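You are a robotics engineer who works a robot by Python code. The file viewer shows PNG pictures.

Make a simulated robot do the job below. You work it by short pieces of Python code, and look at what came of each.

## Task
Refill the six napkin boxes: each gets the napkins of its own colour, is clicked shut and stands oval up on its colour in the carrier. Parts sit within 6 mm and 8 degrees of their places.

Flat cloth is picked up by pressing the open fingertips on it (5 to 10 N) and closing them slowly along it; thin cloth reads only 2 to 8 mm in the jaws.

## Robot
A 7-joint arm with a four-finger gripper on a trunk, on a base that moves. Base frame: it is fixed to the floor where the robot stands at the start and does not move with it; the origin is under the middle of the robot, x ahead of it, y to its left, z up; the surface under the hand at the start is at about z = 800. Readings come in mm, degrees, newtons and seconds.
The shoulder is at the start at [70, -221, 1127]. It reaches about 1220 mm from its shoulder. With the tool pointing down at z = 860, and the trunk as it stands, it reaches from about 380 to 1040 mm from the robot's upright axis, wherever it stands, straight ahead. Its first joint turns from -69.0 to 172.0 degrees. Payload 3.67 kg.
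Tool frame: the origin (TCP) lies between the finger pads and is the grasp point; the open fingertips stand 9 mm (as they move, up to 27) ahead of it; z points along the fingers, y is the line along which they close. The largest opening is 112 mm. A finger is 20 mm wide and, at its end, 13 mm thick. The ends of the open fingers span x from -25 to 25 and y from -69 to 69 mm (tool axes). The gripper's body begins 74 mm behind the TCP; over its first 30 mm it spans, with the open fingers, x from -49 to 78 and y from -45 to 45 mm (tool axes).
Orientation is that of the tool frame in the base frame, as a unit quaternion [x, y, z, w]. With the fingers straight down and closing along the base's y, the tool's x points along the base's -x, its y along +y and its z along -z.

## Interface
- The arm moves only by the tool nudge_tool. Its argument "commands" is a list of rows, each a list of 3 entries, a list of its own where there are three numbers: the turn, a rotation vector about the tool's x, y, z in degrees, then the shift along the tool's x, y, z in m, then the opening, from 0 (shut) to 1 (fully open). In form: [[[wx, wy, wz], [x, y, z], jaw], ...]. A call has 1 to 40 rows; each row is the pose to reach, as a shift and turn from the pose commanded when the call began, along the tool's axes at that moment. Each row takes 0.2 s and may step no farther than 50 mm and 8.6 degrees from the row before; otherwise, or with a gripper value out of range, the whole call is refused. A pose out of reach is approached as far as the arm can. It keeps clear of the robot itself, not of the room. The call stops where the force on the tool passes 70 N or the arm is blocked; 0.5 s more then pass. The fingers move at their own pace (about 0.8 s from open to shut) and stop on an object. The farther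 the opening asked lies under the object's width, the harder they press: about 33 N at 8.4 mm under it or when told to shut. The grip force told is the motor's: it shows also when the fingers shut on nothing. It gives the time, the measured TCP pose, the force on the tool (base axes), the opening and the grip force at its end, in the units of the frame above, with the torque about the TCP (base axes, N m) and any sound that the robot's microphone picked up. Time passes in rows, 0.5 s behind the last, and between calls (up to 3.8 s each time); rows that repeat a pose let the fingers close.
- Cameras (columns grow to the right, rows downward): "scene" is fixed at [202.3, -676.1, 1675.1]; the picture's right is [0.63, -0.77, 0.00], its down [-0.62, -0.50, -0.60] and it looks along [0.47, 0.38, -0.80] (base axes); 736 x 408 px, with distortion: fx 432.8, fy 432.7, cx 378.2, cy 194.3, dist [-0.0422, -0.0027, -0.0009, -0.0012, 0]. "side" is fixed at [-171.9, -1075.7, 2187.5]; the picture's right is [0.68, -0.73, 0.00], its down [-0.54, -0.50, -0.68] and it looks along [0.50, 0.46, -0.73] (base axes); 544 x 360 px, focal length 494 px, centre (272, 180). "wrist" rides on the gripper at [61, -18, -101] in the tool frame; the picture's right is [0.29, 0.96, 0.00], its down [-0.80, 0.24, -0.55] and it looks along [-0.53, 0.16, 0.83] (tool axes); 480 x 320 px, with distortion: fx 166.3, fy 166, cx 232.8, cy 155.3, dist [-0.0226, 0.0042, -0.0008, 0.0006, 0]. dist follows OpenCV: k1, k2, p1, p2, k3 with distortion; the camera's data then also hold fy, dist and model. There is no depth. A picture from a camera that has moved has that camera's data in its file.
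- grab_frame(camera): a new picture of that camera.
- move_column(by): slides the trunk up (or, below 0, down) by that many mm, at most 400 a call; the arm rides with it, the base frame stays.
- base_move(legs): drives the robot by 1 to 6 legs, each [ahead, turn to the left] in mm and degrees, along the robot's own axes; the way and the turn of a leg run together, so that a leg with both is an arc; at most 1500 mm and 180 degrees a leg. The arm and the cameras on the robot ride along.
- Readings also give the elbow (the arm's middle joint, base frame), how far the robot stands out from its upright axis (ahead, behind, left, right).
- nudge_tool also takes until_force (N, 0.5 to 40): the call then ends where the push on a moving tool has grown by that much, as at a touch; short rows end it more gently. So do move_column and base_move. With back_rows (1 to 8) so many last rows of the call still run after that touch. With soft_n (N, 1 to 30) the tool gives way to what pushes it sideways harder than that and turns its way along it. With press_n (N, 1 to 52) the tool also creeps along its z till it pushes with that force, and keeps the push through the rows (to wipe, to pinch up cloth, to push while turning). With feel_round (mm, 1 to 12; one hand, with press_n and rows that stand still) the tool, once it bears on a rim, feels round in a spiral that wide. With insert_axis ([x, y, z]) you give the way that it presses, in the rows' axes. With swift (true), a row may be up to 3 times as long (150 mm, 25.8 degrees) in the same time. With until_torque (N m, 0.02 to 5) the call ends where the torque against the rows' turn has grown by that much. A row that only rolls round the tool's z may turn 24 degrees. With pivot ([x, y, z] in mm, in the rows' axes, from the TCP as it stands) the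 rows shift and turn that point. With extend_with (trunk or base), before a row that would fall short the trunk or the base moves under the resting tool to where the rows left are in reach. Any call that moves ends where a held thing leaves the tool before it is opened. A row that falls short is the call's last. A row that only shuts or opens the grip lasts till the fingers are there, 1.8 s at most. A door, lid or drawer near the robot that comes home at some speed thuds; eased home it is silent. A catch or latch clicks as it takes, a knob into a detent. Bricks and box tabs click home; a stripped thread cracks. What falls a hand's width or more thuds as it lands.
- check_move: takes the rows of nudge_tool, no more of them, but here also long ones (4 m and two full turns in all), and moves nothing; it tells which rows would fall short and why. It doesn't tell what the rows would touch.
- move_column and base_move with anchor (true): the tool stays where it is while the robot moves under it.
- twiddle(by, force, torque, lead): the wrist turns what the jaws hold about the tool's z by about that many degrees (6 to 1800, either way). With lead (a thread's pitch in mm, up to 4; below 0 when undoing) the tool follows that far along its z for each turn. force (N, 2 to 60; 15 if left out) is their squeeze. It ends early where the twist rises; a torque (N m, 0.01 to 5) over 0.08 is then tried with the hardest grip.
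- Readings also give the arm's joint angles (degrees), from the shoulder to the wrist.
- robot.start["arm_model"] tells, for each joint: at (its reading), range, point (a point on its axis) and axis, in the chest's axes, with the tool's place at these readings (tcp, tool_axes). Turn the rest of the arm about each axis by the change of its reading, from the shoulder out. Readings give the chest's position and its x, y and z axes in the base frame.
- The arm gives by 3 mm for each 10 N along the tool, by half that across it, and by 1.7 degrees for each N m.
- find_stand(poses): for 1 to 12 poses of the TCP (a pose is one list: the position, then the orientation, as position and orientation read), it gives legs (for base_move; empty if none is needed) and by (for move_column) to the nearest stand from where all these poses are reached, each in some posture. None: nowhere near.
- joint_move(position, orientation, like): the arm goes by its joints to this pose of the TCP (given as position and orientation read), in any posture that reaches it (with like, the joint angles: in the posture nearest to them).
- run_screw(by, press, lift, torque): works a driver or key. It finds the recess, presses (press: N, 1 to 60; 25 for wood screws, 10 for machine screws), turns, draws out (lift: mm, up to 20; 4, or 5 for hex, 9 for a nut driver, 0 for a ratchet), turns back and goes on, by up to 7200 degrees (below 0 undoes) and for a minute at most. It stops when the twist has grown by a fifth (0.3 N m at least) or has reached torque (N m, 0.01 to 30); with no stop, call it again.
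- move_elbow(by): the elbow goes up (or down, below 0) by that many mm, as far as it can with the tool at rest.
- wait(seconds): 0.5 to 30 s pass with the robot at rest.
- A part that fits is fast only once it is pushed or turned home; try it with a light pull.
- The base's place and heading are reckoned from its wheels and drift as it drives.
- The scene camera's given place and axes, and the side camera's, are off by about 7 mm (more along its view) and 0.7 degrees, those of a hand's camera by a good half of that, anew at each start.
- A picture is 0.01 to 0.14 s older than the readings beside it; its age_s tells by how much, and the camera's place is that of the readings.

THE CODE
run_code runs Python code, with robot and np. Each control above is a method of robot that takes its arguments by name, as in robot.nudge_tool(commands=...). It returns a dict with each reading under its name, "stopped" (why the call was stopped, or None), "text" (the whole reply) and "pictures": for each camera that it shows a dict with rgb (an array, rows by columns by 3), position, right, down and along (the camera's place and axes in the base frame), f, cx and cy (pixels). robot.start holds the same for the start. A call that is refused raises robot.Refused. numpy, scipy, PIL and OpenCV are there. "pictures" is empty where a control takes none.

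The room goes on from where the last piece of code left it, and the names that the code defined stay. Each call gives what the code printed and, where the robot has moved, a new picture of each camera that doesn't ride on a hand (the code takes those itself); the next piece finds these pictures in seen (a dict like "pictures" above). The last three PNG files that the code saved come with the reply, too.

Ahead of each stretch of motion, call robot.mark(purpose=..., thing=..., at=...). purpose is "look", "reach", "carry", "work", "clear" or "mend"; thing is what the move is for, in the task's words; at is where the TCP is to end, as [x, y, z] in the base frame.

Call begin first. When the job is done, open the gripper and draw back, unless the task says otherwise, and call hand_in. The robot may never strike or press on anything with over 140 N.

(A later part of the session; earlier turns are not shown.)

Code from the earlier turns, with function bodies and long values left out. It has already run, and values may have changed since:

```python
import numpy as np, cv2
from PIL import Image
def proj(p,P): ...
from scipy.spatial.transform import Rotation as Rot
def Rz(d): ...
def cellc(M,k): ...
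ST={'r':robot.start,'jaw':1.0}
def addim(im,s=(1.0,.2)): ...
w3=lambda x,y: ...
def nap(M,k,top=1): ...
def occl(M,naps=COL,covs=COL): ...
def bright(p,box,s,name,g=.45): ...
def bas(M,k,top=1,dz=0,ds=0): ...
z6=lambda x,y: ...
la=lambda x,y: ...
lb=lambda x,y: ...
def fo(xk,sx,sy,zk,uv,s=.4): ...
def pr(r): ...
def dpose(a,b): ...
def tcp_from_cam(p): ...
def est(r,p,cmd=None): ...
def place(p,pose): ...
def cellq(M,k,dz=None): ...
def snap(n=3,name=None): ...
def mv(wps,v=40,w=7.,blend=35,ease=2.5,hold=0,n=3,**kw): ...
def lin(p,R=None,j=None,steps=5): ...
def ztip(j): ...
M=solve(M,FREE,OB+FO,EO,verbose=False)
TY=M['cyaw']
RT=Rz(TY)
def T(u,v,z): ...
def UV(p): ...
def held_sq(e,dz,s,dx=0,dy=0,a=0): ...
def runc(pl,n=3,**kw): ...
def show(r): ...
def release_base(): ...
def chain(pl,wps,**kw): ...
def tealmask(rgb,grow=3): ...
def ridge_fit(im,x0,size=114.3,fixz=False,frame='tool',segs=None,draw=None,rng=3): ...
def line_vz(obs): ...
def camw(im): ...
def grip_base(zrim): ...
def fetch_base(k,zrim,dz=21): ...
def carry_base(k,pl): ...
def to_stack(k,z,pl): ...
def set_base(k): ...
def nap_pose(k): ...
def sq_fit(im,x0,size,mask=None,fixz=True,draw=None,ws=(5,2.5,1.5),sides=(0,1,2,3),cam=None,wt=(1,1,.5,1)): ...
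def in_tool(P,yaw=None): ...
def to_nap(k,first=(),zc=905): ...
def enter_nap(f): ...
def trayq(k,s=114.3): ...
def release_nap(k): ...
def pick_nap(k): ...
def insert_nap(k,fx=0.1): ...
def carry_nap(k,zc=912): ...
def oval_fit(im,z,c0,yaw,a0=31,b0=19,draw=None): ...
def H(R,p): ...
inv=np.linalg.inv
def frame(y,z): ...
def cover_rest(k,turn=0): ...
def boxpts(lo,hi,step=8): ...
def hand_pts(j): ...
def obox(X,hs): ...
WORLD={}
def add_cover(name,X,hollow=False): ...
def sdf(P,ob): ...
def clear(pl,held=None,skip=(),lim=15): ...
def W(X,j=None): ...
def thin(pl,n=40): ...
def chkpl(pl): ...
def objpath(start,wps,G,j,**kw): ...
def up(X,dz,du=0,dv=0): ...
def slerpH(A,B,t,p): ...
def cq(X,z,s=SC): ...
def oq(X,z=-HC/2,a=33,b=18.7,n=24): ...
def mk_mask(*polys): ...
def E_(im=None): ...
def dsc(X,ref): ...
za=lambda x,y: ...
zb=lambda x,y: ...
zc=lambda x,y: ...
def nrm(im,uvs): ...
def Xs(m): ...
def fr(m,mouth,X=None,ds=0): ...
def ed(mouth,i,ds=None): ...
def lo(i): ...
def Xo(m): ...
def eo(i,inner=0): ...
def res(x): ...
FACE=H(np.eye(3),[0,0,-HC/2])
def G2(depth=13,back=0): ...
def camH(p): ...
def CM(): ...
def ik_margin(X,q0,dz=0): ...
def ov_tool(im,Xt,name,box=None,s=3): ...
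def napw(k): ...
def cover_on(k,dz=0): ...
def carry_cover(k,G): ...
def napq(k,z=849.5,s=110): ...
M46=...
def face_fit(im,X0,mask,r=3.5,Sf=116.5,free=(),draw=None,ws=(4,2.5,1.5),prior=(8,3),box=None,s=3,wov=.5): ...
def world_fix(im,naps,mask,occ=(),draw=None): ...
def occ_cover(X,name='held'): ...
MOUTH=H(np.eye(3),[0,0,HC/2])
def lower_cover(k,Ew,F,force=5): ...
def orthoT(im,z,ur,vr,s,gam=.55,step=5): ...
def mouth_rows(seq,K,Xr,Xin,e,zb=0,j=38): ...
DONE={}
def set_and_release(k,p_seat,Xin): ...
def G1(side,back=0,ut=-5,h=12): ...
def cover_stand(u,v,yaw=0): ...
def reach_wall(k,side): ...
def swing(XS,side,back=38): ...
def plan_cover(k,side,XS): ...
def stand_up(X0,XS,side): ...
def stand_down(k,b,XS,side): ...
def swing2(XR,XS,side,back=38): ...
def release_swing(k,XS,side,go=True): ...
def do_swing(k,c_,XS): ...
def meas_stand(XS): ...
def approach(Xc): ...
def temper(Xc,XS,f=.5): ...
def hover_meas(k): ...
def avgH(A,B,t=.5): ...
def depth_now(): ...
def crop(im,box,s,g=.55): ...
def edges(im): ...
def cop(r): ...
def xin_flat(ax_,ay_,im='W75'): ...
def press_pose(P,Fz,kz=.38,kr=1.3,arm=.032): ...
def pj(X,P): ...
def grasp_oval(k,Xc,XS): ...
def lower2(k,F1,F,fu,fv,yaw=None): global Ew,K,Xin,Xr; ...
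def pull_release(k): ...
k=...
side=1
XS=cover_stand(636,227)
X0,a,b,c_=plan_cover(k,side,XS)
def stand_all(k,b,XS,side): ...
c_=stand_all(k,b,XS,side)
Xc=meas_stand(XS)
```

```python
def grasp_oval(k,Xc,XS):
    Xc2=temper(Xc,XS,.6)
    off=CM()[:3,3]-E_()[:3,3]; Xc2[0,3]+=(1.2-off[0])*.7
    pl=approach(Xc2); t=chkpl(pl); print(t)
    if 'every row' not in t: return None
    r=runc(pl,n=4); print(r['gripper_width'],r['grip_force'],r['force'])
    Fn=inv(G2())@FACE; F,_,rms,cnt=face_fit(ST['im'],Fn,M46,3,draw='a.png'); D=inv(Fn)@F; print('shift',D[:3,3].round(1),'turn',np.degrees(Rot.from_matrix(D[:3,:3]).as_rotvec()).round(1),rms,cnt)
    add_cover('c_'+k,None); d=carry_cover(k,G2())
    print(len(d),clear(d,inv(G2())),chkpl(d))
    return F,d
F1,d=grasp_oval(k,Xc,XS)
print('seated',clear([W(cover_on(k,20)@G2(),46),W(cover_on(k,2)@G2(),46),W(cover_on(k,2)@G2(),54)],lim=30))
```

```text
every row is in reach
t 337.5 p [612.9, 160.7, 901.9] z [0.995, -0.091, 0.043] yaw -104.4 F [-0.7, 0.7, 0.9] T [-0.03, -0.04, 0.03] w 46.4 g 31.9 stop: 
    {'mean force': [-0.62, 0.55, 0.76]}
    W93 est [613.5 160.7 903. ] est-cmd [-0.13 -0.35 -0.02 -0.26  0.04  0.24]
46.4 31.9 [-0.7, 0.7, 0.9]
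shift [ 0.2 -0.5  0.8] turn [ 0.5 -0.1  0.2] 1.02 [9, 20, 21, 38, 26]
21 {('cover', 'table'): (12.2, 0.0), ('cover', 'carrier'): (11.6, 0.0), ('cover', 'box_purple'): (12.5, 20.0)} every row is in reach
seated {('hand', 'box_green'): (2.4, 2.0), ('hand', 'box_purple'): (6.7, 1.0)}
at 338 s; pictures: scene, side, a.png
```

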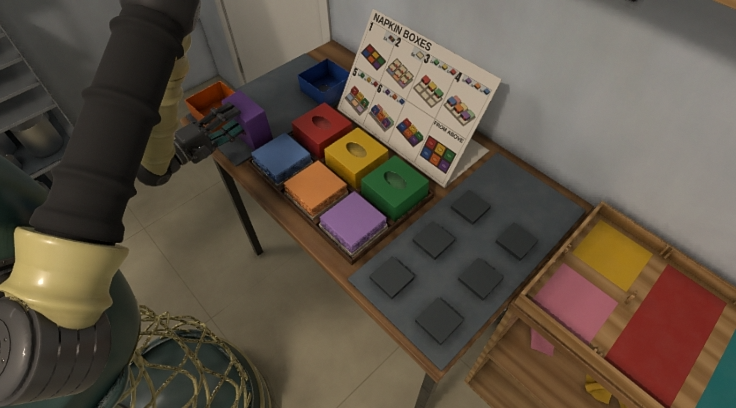

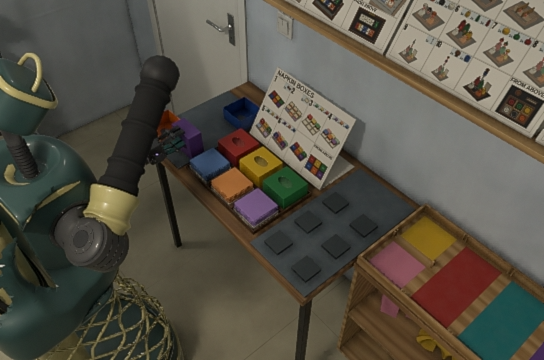

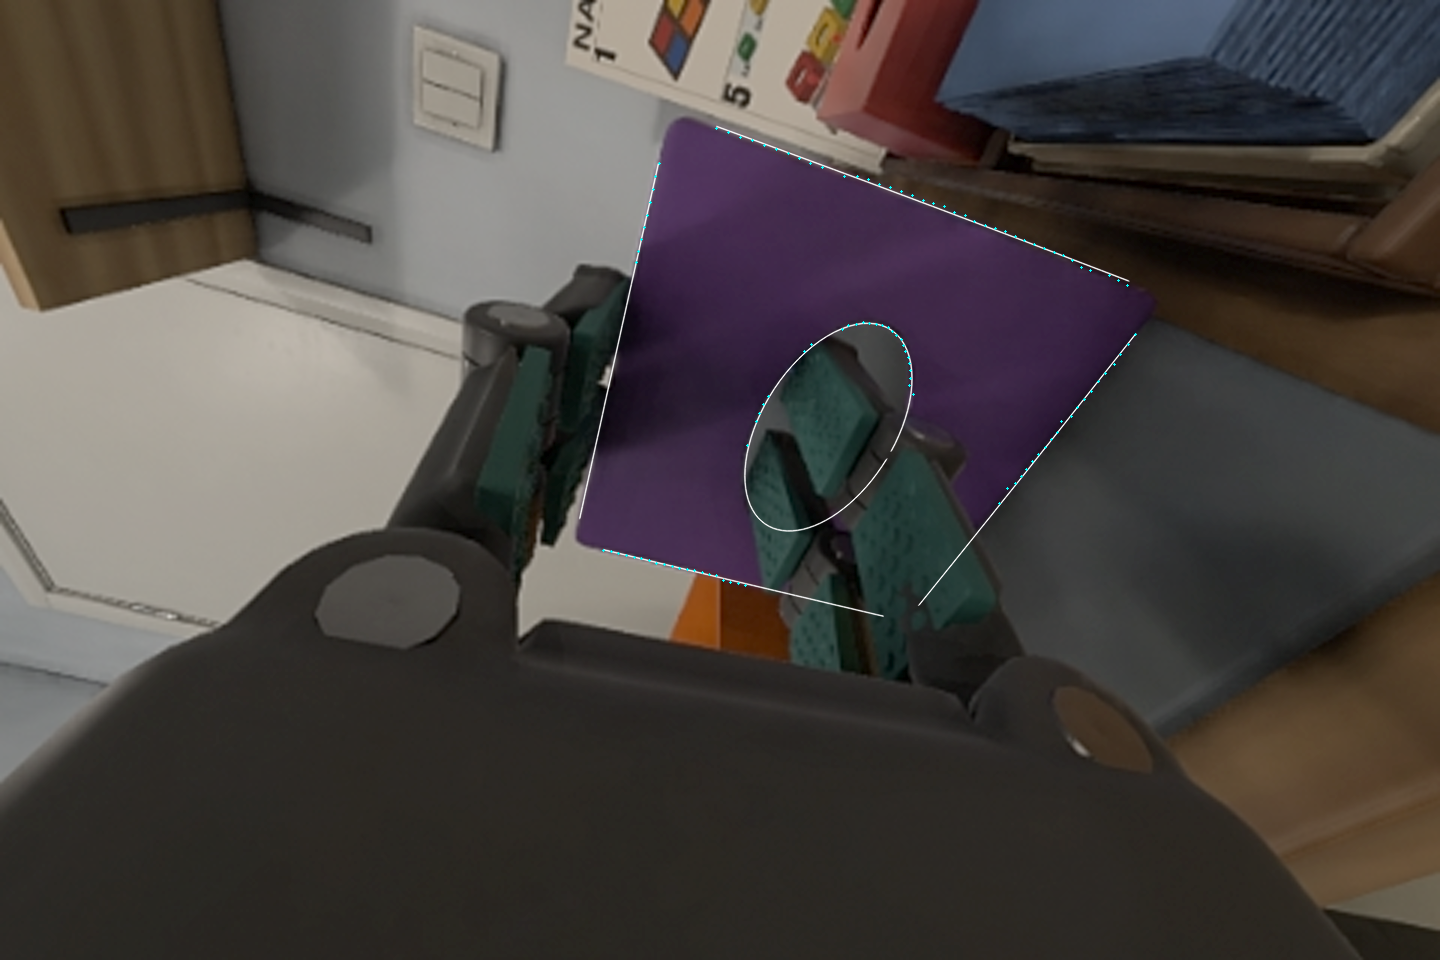

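```python
def hover2(k,d):
    robot.mark(purpose='carry',thing=k+' cover',at=(cover_on(k,0)@G2())[:3,3].tolist())
    r=runc(d,n=8)
    im=ST['im']; Fn=inv(G2())@FACE; F,_,rms,cnt=face_fit(im,Fn,M46,3,draw='a.png'); D=inv(Fn)@F
    print('in hand shift',D[:3,3].round(1),'turn',np.degrees(Rot.from_matrix(D[:3,:3]).as_rotvec()).round(1),rms,cnt)
    u,v,_=UV(cellc(M,k)); print('cell',round(u,1),round(v,1),'walls u',round(u-63.5,1),round(u+63.5,1),'v',round(v-63.5,1))
    Image.fromarray(orthoT(im,817,(int(u)-100,int(u)+100),(int(v)-110,int(v)+20),6,gam=.45,step=10)).save('b.png')
    return F
F=hover2(k,d)
```

```text
t 342.7 p [648.0, -267.0, 935.9] z [0.034, -0.005, -0.999] yaw 83.7 F [-0.1, 0.6, -0.5] T [-0.03, -0.02, 0.02] w 46.4 g 31.5 stop: 
    W94 est [ 648.2 -266.8  935.7] est-cmd [-0.2   0.24 -0.08  0.01 -0.03  0.01]
in hand shift [-0.6 -0.   0.2] turn [ 1.  -0.4  1.6] 0.93 [9, 21, 19, 40, 24]
cell 638.0 -193.9 walls u 574.5 701.5 v -257.4
at 343 s; pictures: scene, side, a.png, b.png
```

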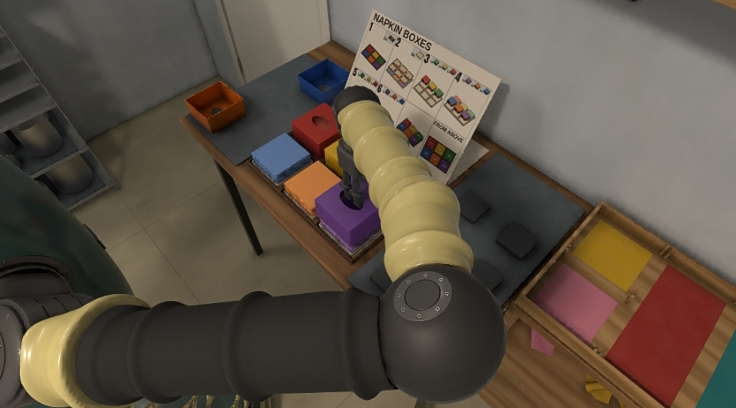

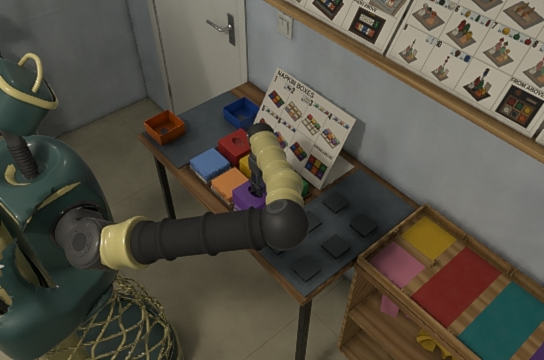

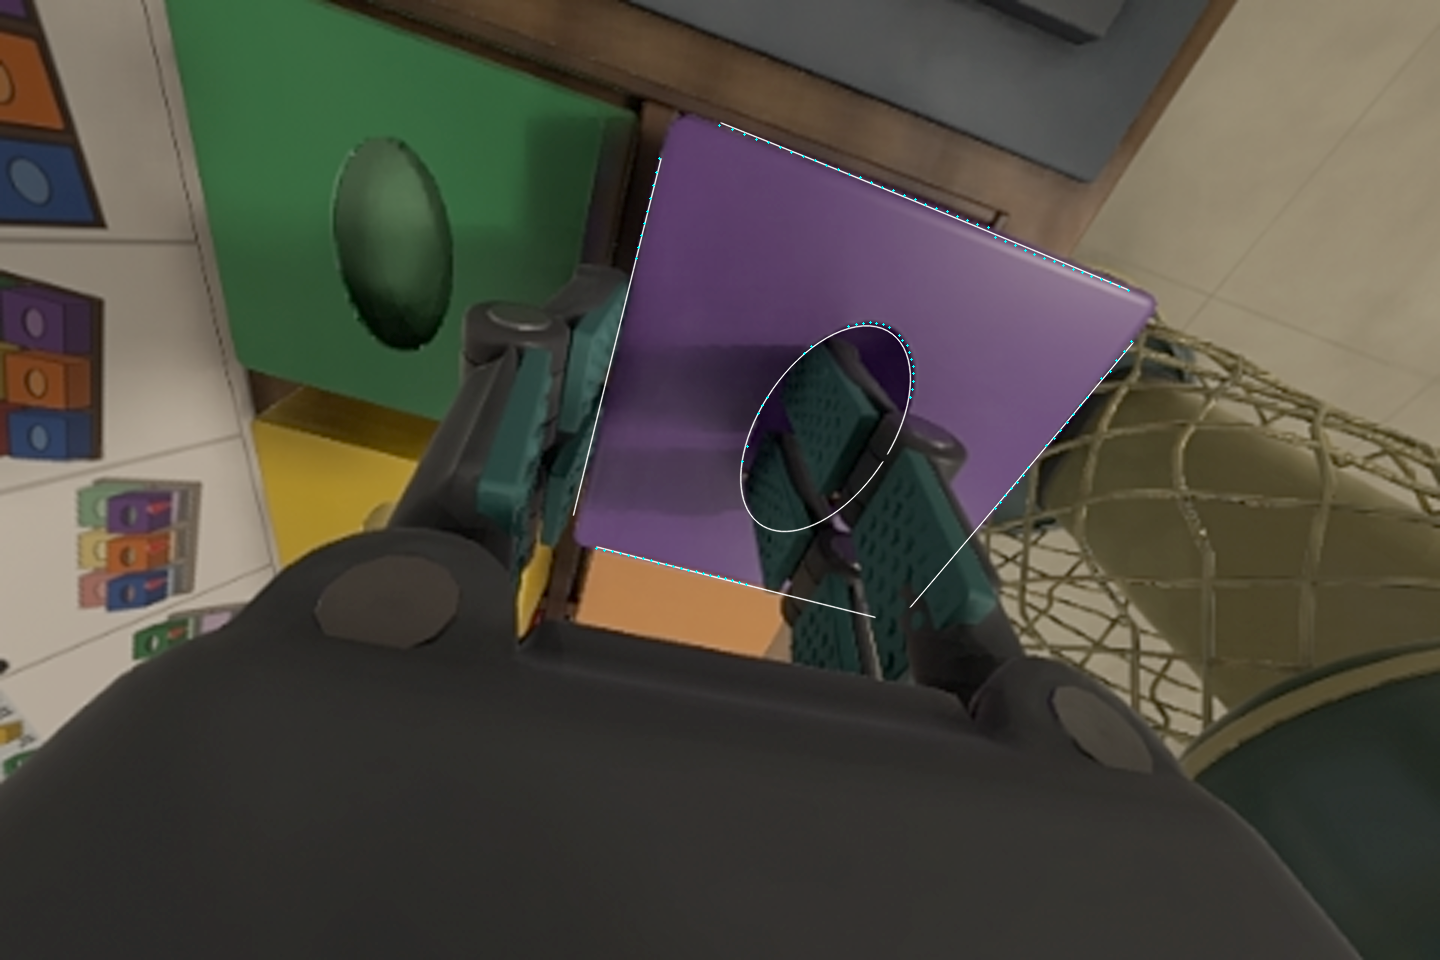

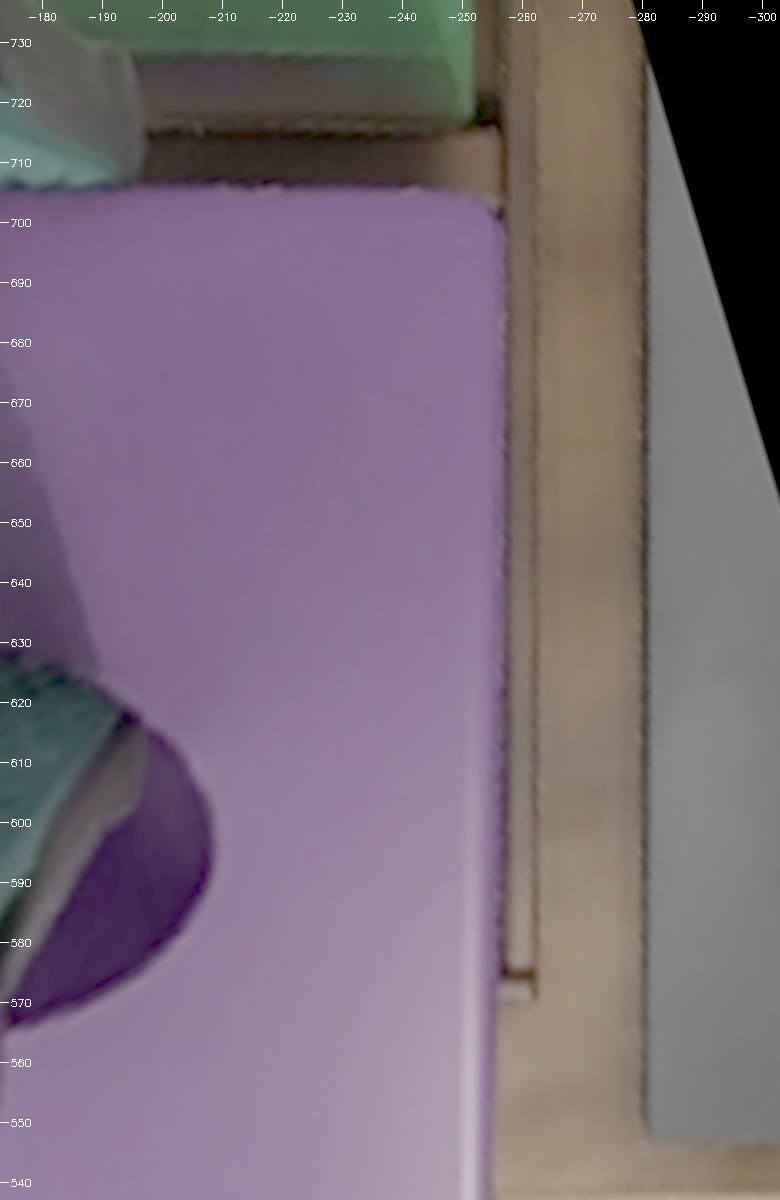

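```python
r=lower2(k,F1,F,-.5,-.8)
```

```text
in hand [-0.2 -0.3  0.5] [ 0.72 -0.25  0.22] now (array([  0.3,  -1.6, -40.8]), array([ 0.7, -0.3,  0.2])) target off cell [ 1.  -0.4]
every row is in reach
t 347.1 p [649.4, -266.4, 884.9] z [0.028, 0.011, -1.0] yaw 83.8 F [1.0, -0.9, -0.1] T [0.06, 0.05, 0.03] w 46.4 g 31.3 stop: stopped in row 19: the force on the tool changed by as much as was ask
    {'heard': 'snap'}
    W95 est [ 649.3 -265.9  884.5] est-cmd [ 0.22  0.45 -0.42  0.17  0.05 -0.06]
snap stopped in row 19: the force on the tool changed by as much as was asked; the commanded pose now lies on the row's line, as far along as the tool got (array([0. , 0. , 9.8]), array([-0.,  0., -0.])) mouth [ 614.7 -262.   811. ]
at 347 s; pictures: scene, side
```

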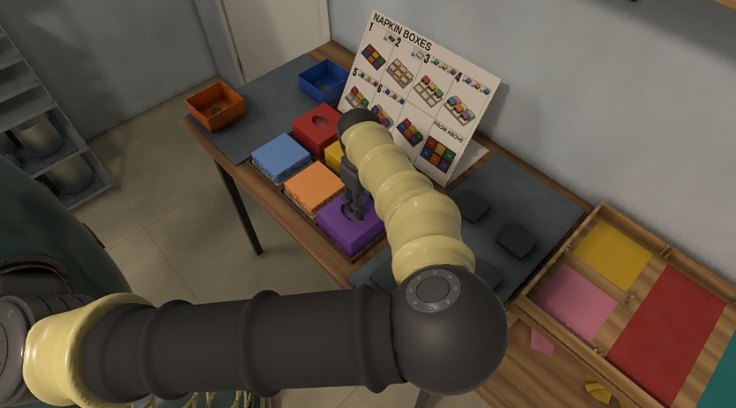

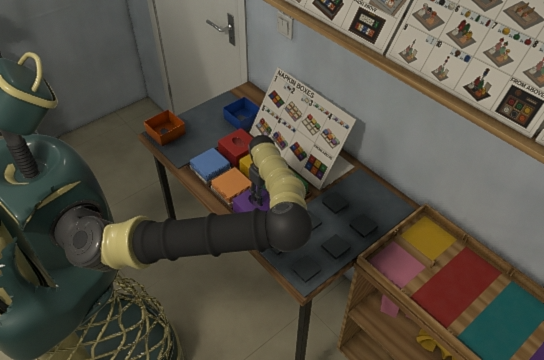

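```python
def set_and_release(k,p_seat,Xin):
    p,R=ST['cmd']
    robot.mark(purpose='carry',thing=k+' box',at=p_seat.tolist())
    r=runc([(p_seat+[0,0,dz],R,38) for dz in (2.5,.6,-.5)],n=2)
    DONE[k]=E_()@Xin@inv(MOUTH); print('box at',DONE[k][:3,3].round(1),'off its cell',(DONE[k][:3,3]-cellc(M,k))[:2].round(1))
    WORLD['box_'+k]=obox(H(Rz(TY),np.r_[DONE[k][:2,3],838]),[60,60,29.5])
    zt_=R[:,2]
    robot.mark(purpose='clear',thing=k+' box',at=(p_seat-zt_*22).tolist())
    runc([(p_seat-zt_*dz,R,j) for dz,j in ((-.5,48),(-.5,52.5),(2,52.5),(10,52.5),(22,52.5))],n=0)
if pull_release(k):
    k='orange'; side=1; XS=cover_stand(636,227)
    X0,a,b,c_=plan_cover(k,side,XS)
    print([np.round(UV(q[0])).tolist() for q in a[::2]])
    print([np.round(UV(q[0])).tolist() for q in b[::2]])
```

```text
t 348.4 p [648.8, -264.8, 889.0] z [0.03, 0.014, -0.999] yaw 83.8 F [-1.2, 0.1, -1.8] T [0.0, -0.07, -0.03] w 46.4 g 32.3 stop: 
    {'mean force': [-0.02, -0.33, -1.73]}
holds [-0.02, -0.33, -1.73]
t 349.1 p [647.7, -267.0, 885.0] z [0.026, 0.013, -1.0] yaw 84.0 F [2.1, -1.0, 2.1] T [0.03, 0.1, 0.03] w 46.4 g 31.3 stop: 
    W96 est [ 648.2 -266.4  885. ] est-cmd [-0.86 -0.09  0.54  0.18  0.05 -0.06]
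box at [ 613.6 -262.6  840.2] off its cell [0.8 0.1]
t 350.9 p [648.3, -265.6, 907.6] z [0.03, 0.008, -1.0] yaw 84.0 F [-0.3, -0.8, 0.8] T [0.02, 0.04, 0.0] w 52.1 g 0.0 stop: 
[None, None]
reach 25 {('hand', 'c_orange1'): (6.4, 20.5), ('hand', 'c_orange2'): (7.2, 21.0)}
stand 19 {('cover', 'table'): (-0.6, 20.0), ('cover', 'carrier'): (11.0, 20.0)}
swing 29 {('hand', 'c_orange1'): (6.3, 3.0), ('hand', 'c_orange2'): (2.2, 0.0)}
every row is in reach
[[673.0, -188.0, 916.0], [663.0, -142.0, 940.0], [648.0, -67.0, 941.0], [633.0, 8.0, 941.0], [618.0, 83.0, 942.0], [603.0, 158.0, 942.0], [588.0, 233.0, 942.0], [572.0, 308.0, 943.0], [557.0, 382.0, 943.0], [557.0, 436.0, 925.0], [589.0, 436.0, 879.0], [595.0, 436.0, 872.0], [595.0, 436.0, 872.0]]
[[595.0, 436.0, 882.0], [595.0, 435.0, 936.0], [606.0, 419.0, 981.0], [620.0, 393.0, 990.0], [634.0, 367.0, 996.0], [647.0, 341.0, 998.0], [659.0, 317.0, 988.0], [670.0, 293.0, 977.0], [672.0, 286.0, 926.0], [672.0, 286.0, 898.0]]
at 351 s; pictures: scene, side
```

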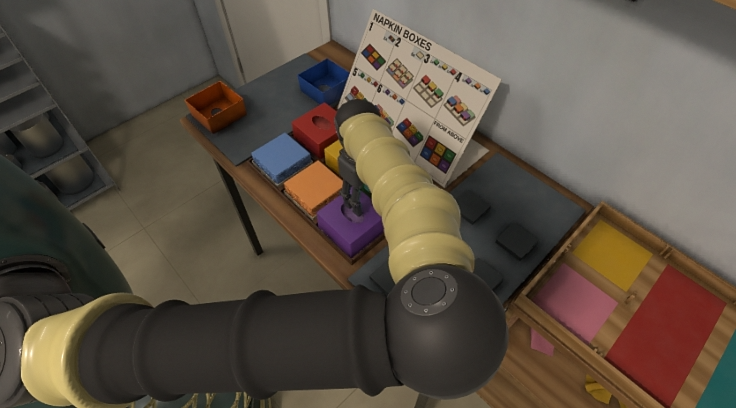

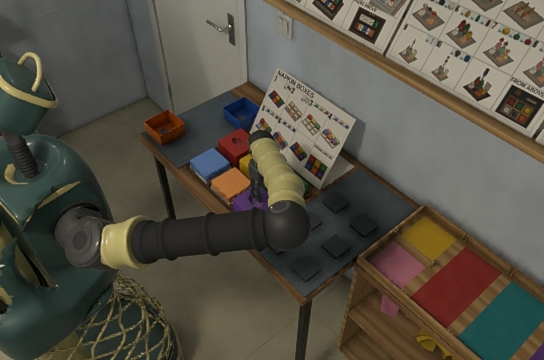

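```python
robot.mark(purpose='reach',thing=k+' cover',at=a[-1][0].tolist())
r=runc(a,n=3)
ov_tool(ST['im'],inv(G1(side)),'a.png',s=2)
print(r['joint angles'],chkpl(b))
```

```text
t 357.1 p [637.7, 368.6, 871.9] z [0.637, -0.072, -0.767] yaw -4.4 F [-0.7, 0.2, 1.0] T [0.03, 0.02, 0.01] w 2.1 g 28.0 stop: 
    {'mean force': [-0.36, 0.05, 0.24]}
    W97 est [638.6 368.8 871.2] est-cmd [-0.31  1.03 -1.01  0.08  0.12  0.25]
[113.3, -18.8, 62.2, 92.3, -105.5, -73.0, 119.8] every row is in reach
at 357 s; pictures: scene, side, a.png
```

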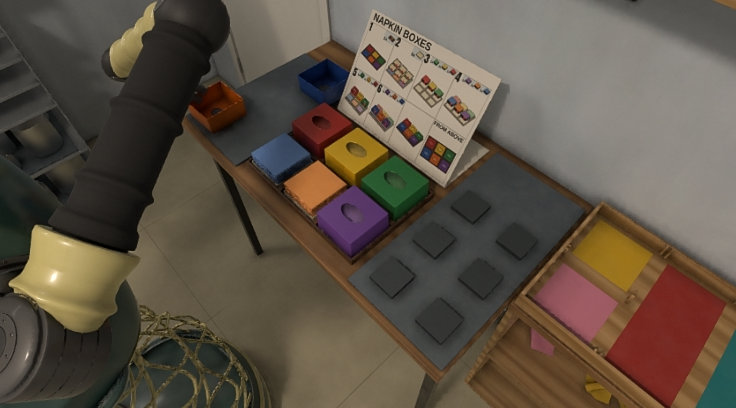

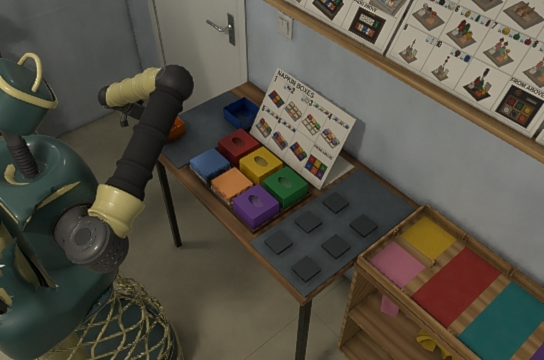

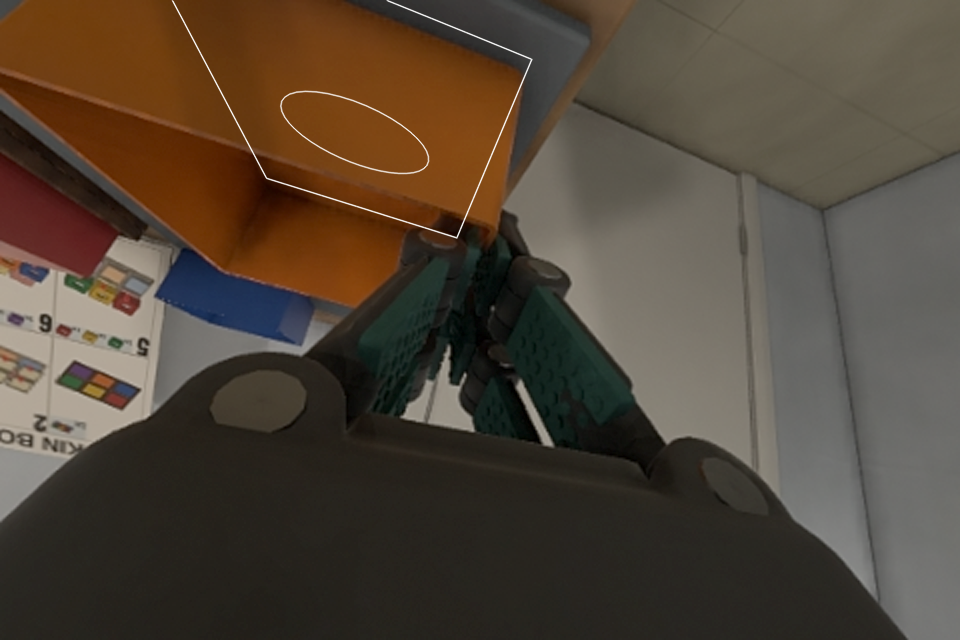

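```python
c_=stand_all(k,b,XS,side)
```

```text
t 361.3 p [698.6, 211.5, 895.5] z [-0.742, 0.057, -0.668] yaw -4.5 F [-0.5, -0.6, -0.7] T [0.0, -0.01, 0.03] w 2.1 g 29.0 stop: 
t 362.7 p [698.9, 212.3, 891.5] z [-0.746, 0.058, -0.663] yaw -4.7 F [-0.5, 0.6, 1.0] T [-0.01, 0.1, -0.05] w 2.1 g 28.5 stop: stopped in row 4: the force on the tool changed by as much as was aske
    W98 est [698.6 212.2 892.3] est-cmd [-1.01  1.34  0.95 -0.24  0.29 -0.26]
stopped in row 4: the force on the tool changed by as much as was asked; the commanded pose now lies on the row's line, as far along as the tool got moved [ 0.   0.  -7.1]
dz 1.9 29 {('hand', 'c_orange1'): (4.9, 2.0), ('hand', 'c_orange2'): (2.2, 0.0)}
every row is in reach
at 363 s; pictures: scene, side, a.png
```

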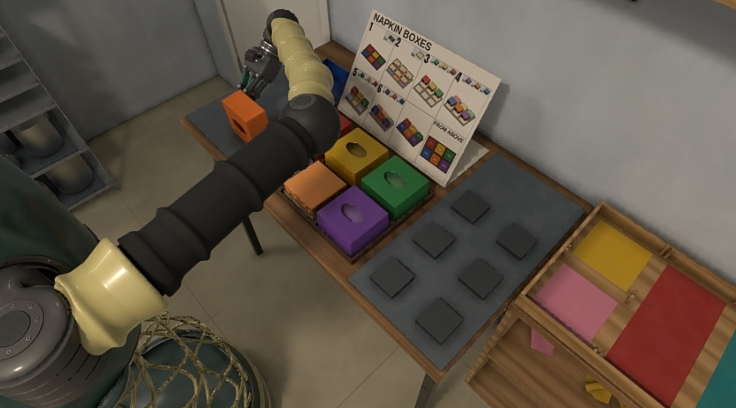

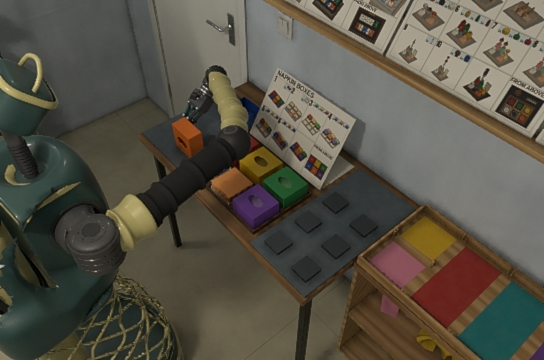

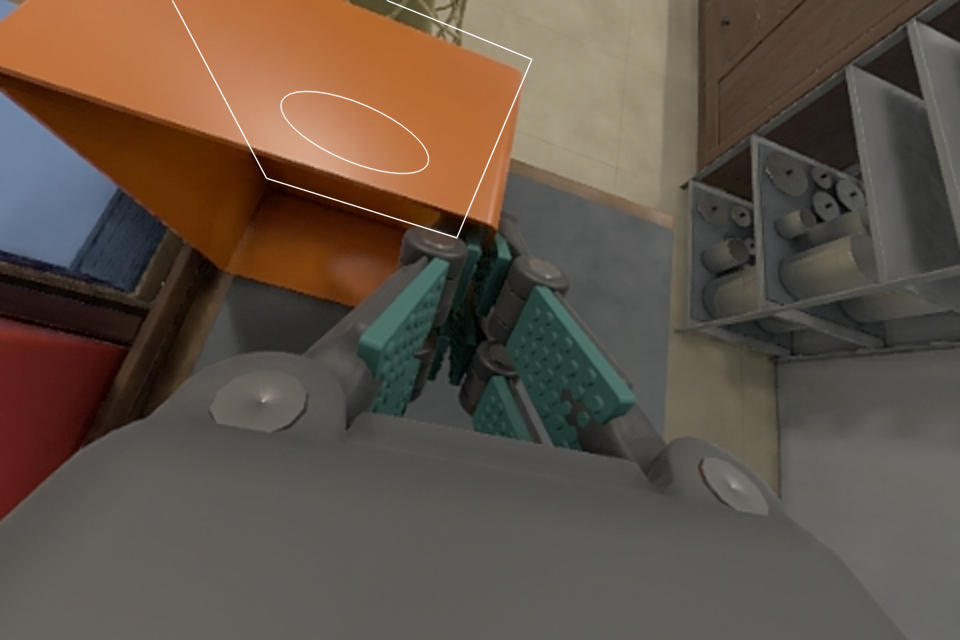

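```python
r=do_swing(k,c_,XS)
Xc=meas_stand(XS)
```

```text
t 364.3 p [723.0, 210.1, 916.3] z [-0.744, 0.054, -0.666] yaw -4.2 F [0.1, -0.3, -0.1] T [-0.04, 0.0, 0.03] w 13.6 g 0.1 stop: 
t 369.6 p [573.0, 165.8, 898.2] z [0.994, -0.109, 0.013] yaw -97.5 F [-0.7, 0.3, -0.4] T [-0.04, -0.01, -0.01] w 58.2 g 0.1 stop: 
    W99 est [573.1 165.9 898.7] est-cmd [-1.04  0.94  1.01  0.06 -0.07  0.08]
shift [-1.9  1.4  2.4] turn [ 0.2  0.8 -0.2] 0.71 [40, 25, 19, 37, 55]
centre uvz [638.4 228.3 867.9]
at 370 s; pictures: scene, side, a.png
```

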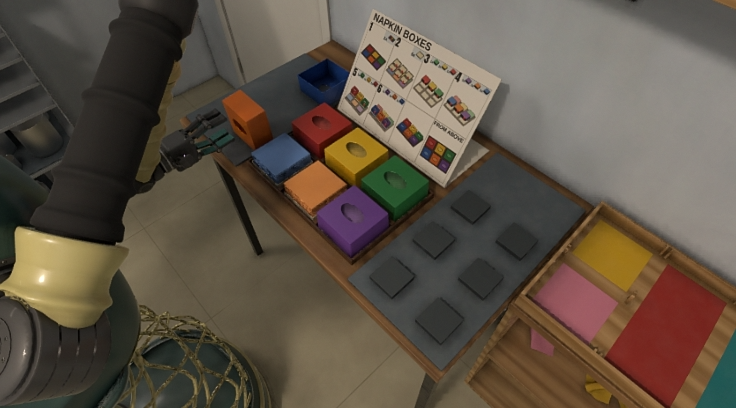

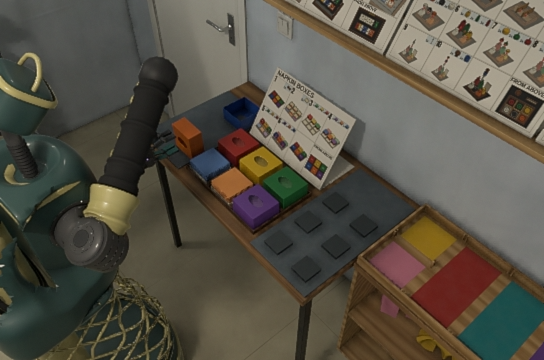

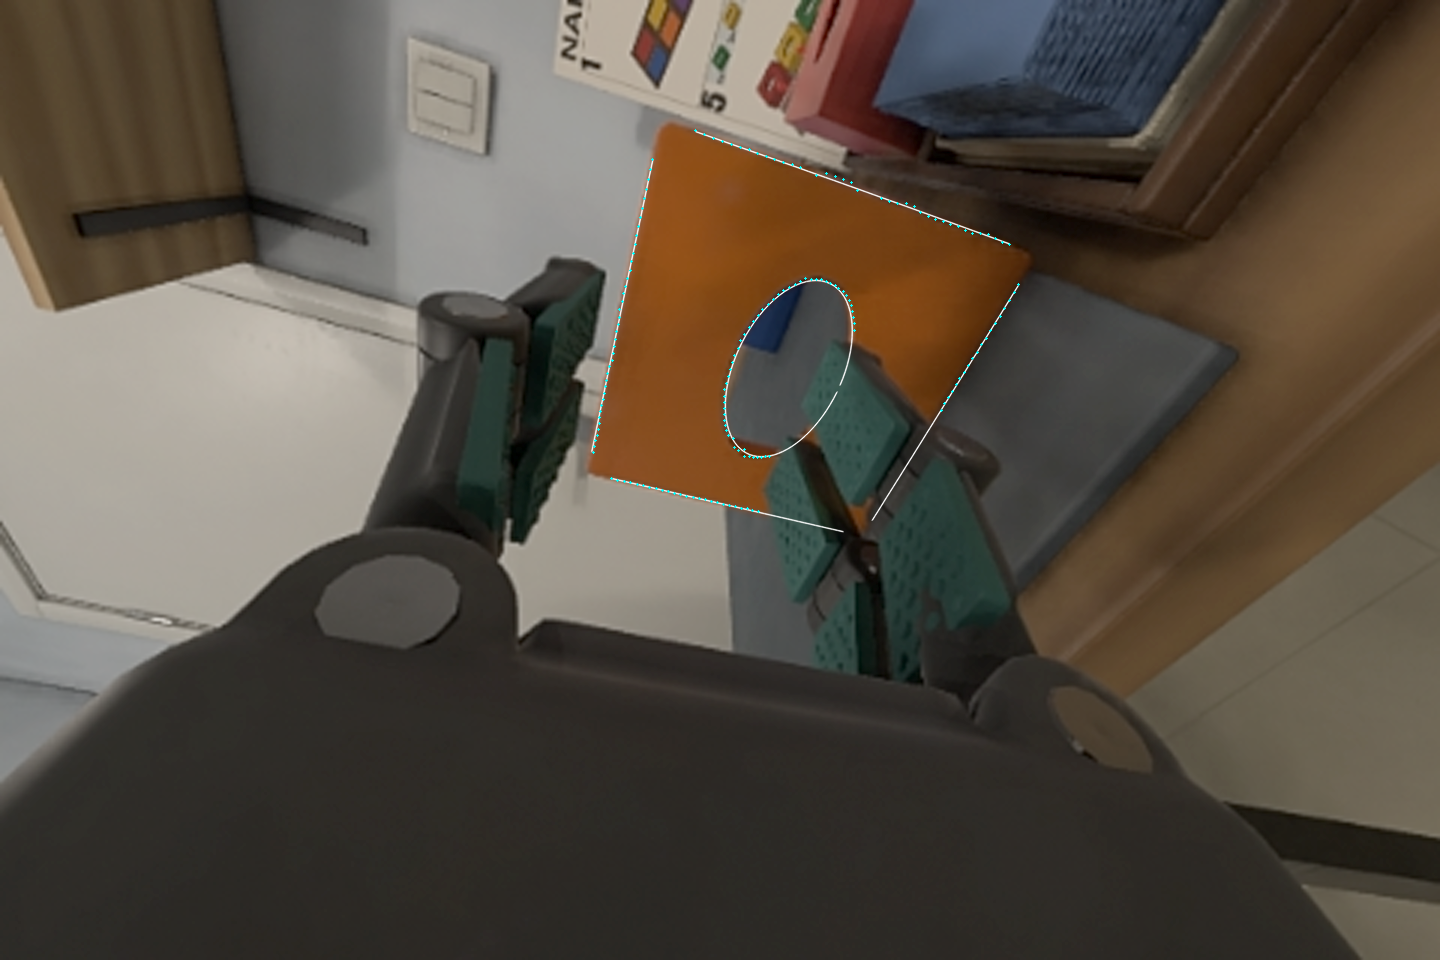

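```python
F1,d=grasp_oval(k,Xc,XS)
print('seated',clear([W(cover_on(k,20)@G2(),46),W(cover_on(k,2)@G2(),46),W(cover_on(k,2)@G2(),52.5)],lim=30))
print(DONE['yellow'][:3,3]-cellc(M,'yellow'))
```

```text
every row is in reach
t 372.2 p [613.7, 160.6, 901.6] z [0.992, -0.11, 0.056] yaw -99.3 F [0.0, -0.2, 0.9] T [0.15, -0.12, 0.02] w 45.9 g 32.0 stop: 
    {'mean force': [-0.1, -0.09, 1.11]}
    W100 est [614.1 161.5 902.1] est-cmd [-1.1   0.39  1.48  0.06 -0.01  0.16]
45.9 32.0 [0.0, -0.2, 0.9]
shift [0.2 0.2 0.5] turn [ 0.1  0.4 -0.1] 0.65 [9, 20, 23, 36, 23]
18 {('cover', 'table'): (10.1, 0.0), ('cover', 'carrier'): (11.1, 0.0), ('cover', 'box_orange'): (12.5, 17.0)} every row is in reach
seated {('hand', 'box_yellow'): (5.8, 2.0), ('hand', 'box_orange'): (6.7, 1.0)}
[  1.09116287   0.54612225 839.41246676]
at 372 s; pictures: scene, side, a.png
```

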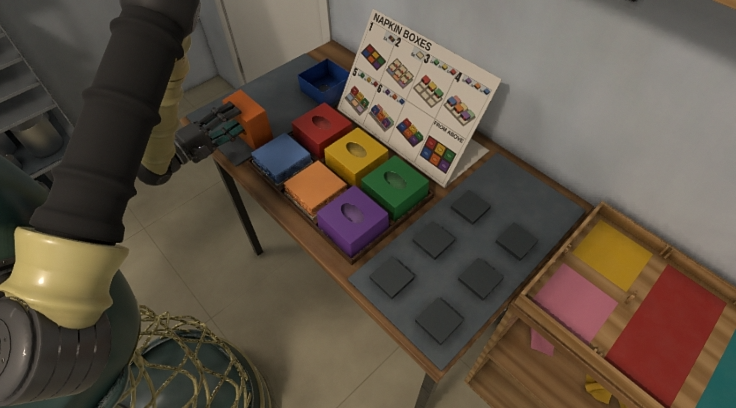

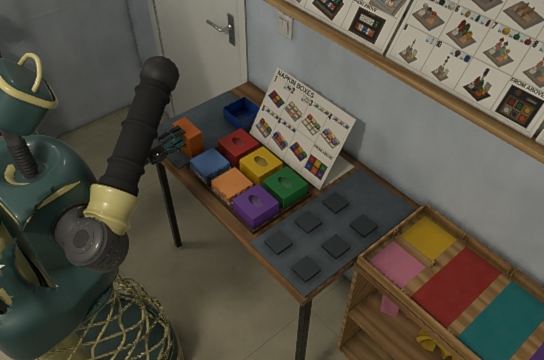

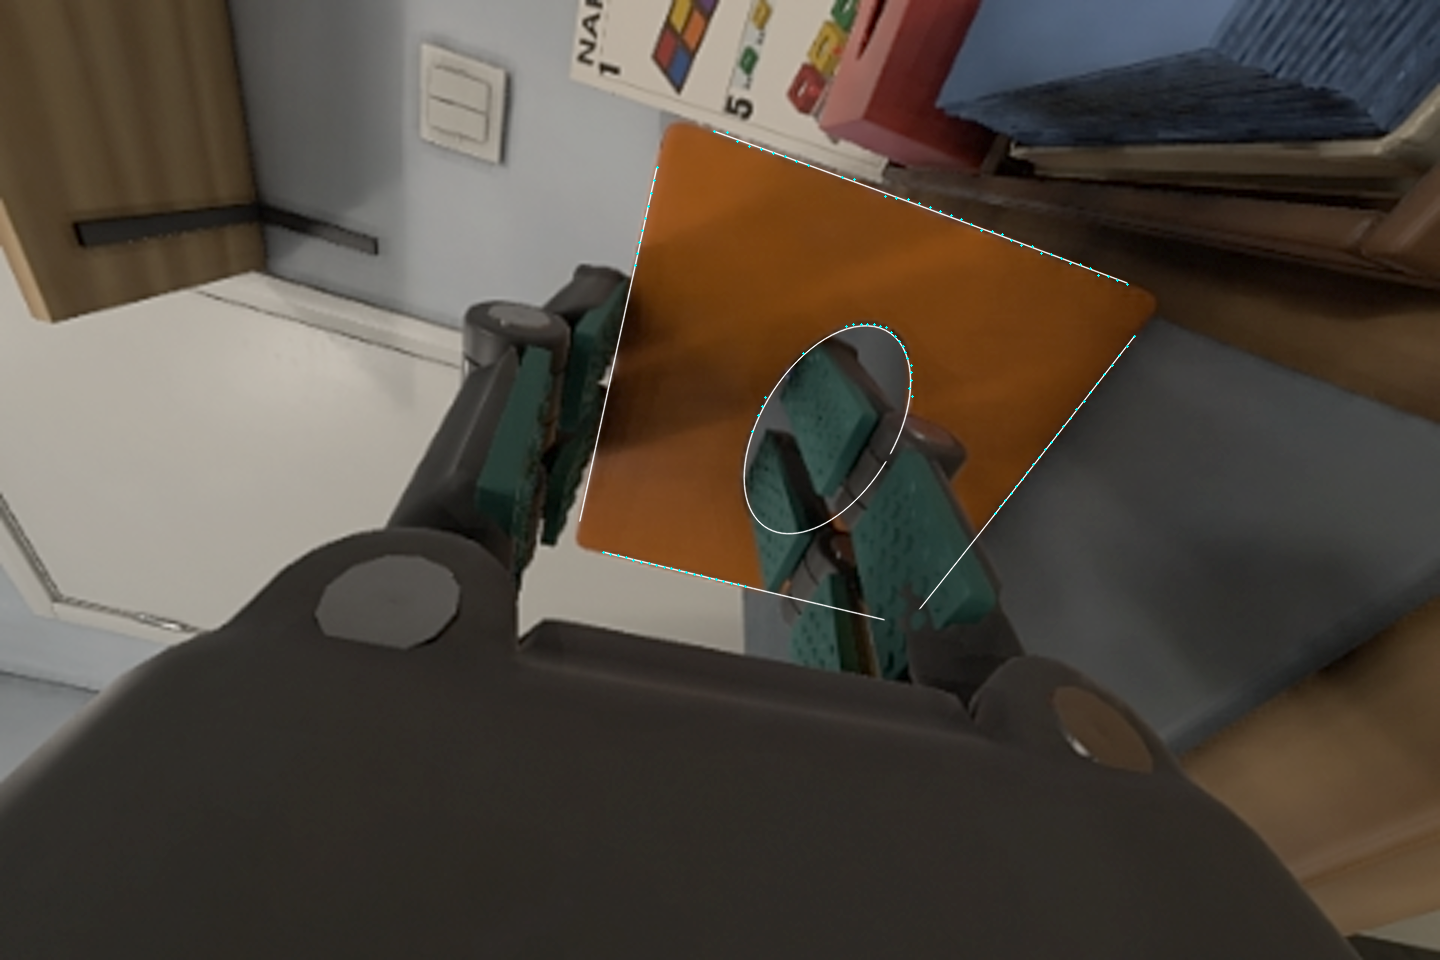

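```python
F=hover2(k,d)
```

```text
t 376.7 p [662.1, -129.0, 935.5] z [0.035, -0.003, -0.999] yaw 83.7 F [0.0, 0.3, -0.4] T [0.03, 0.0, 0.04] w 45.9 g 31.2 stop: 
    W101 est [ 661.9 -129.1  935.9] est-cmd [-0.95  0.2   0.14  0.01 -0.18 -0.08]
in hand shift [-0.5  0.4 -0. ] turn [0.8 0.4 0.8] 0.79 [9, 21, 18, 40, 20]
cell 638.0 -53.9 walls u 574.5 701.5 v -117.4
at 377 s; pictures: scene, side, a.png, b.png
```

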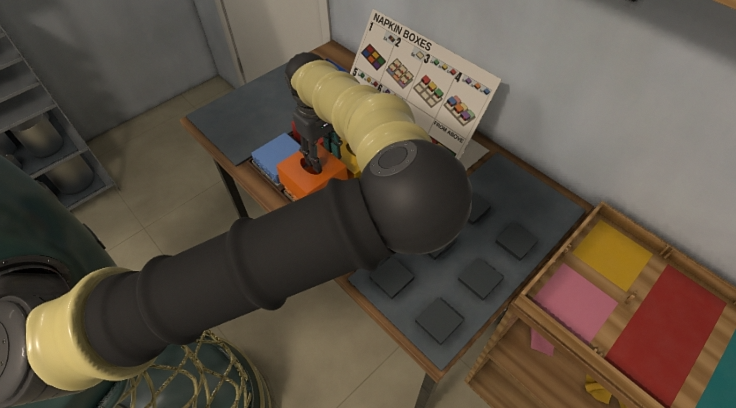

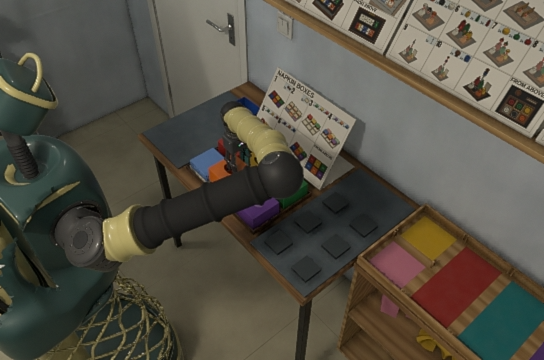

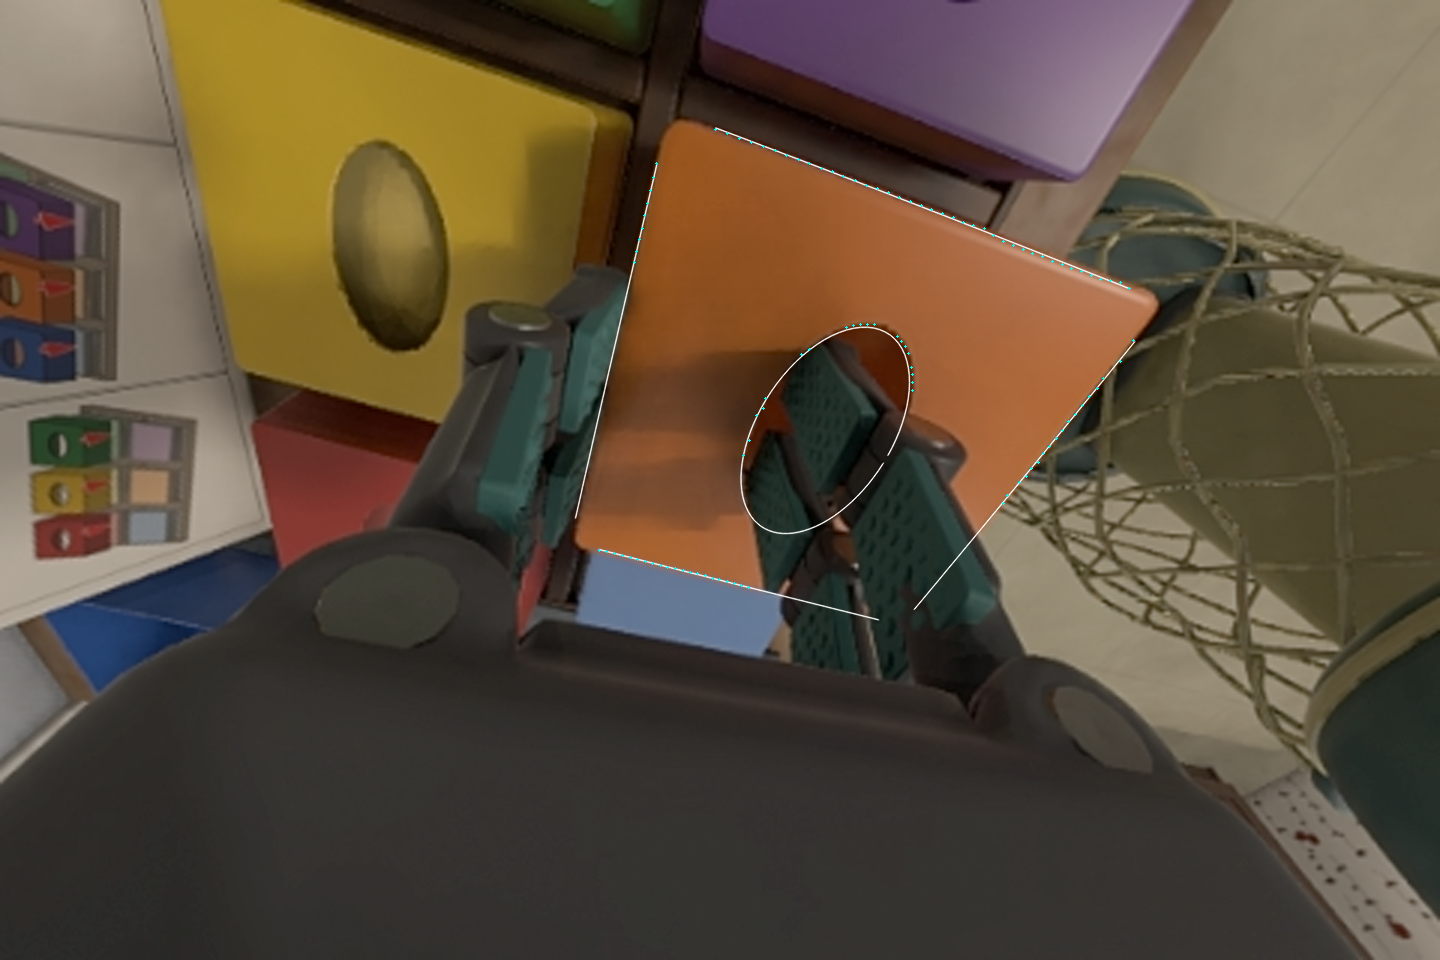

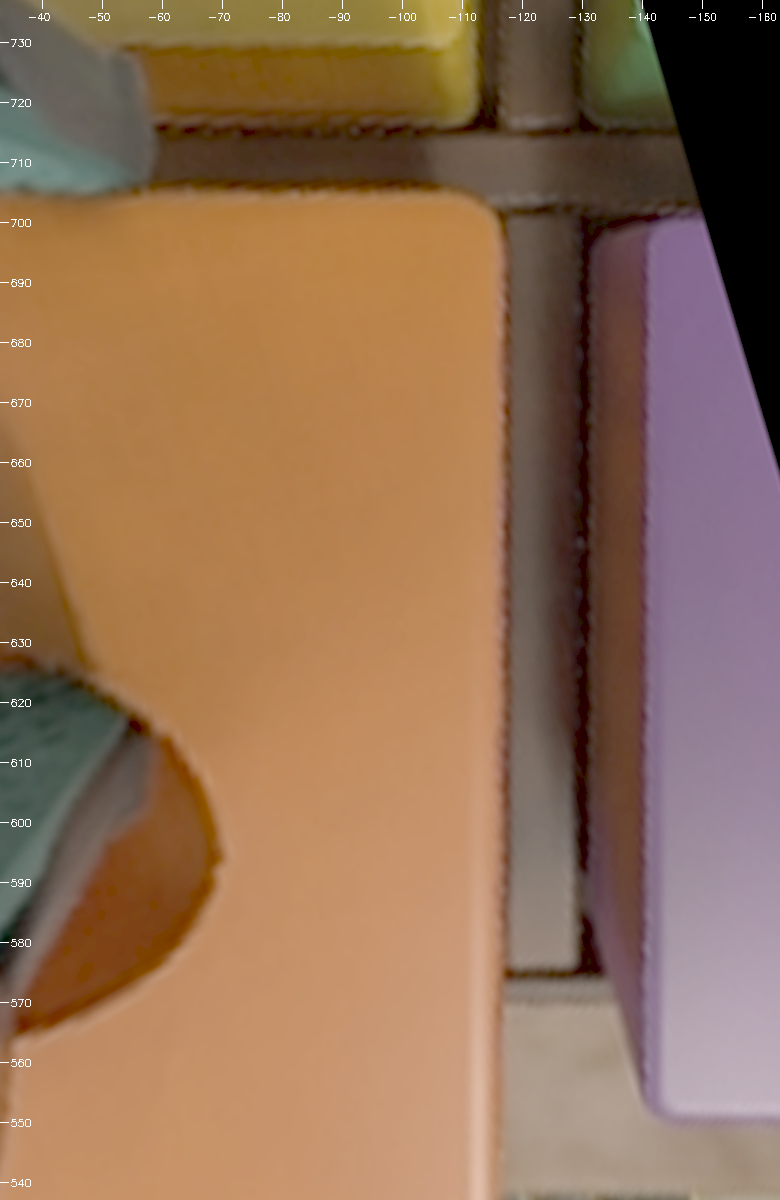

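```python
def prof(im,ur,vr,z=818.5,axis='v'):
    p=camw(im); vs=np.arange(vr[0],vr[1],.1); us=np.arange(ur[0],ur[1],.5); V,U=np.meshgrid(vs,us)
    uv=proj(p,np.stack([U,V,0*U+z],-1)@RT.T).astype(np.float32); o=cv2.remap(p['rgb'],uv[...,0],uv[...,1],cv2.INTER_CUBIC).astype(float)
    return vs,o.mean(0)
tiles=[]
for im,ur,vr in (('W87',(570,720),(-15,30)),('W88',(570,720),(-15,30)),('W61',(570,720),(-140,-100)),('W63',(570,720),(-140,-100))):
    tiles.append(orthoT(im,818.5,ur,vr,8,gam=.45,step=5))
Image.fromarray(np.hstack(tiles)).save('a.png')
```

```text
at 377 s; pictures: a.png
```

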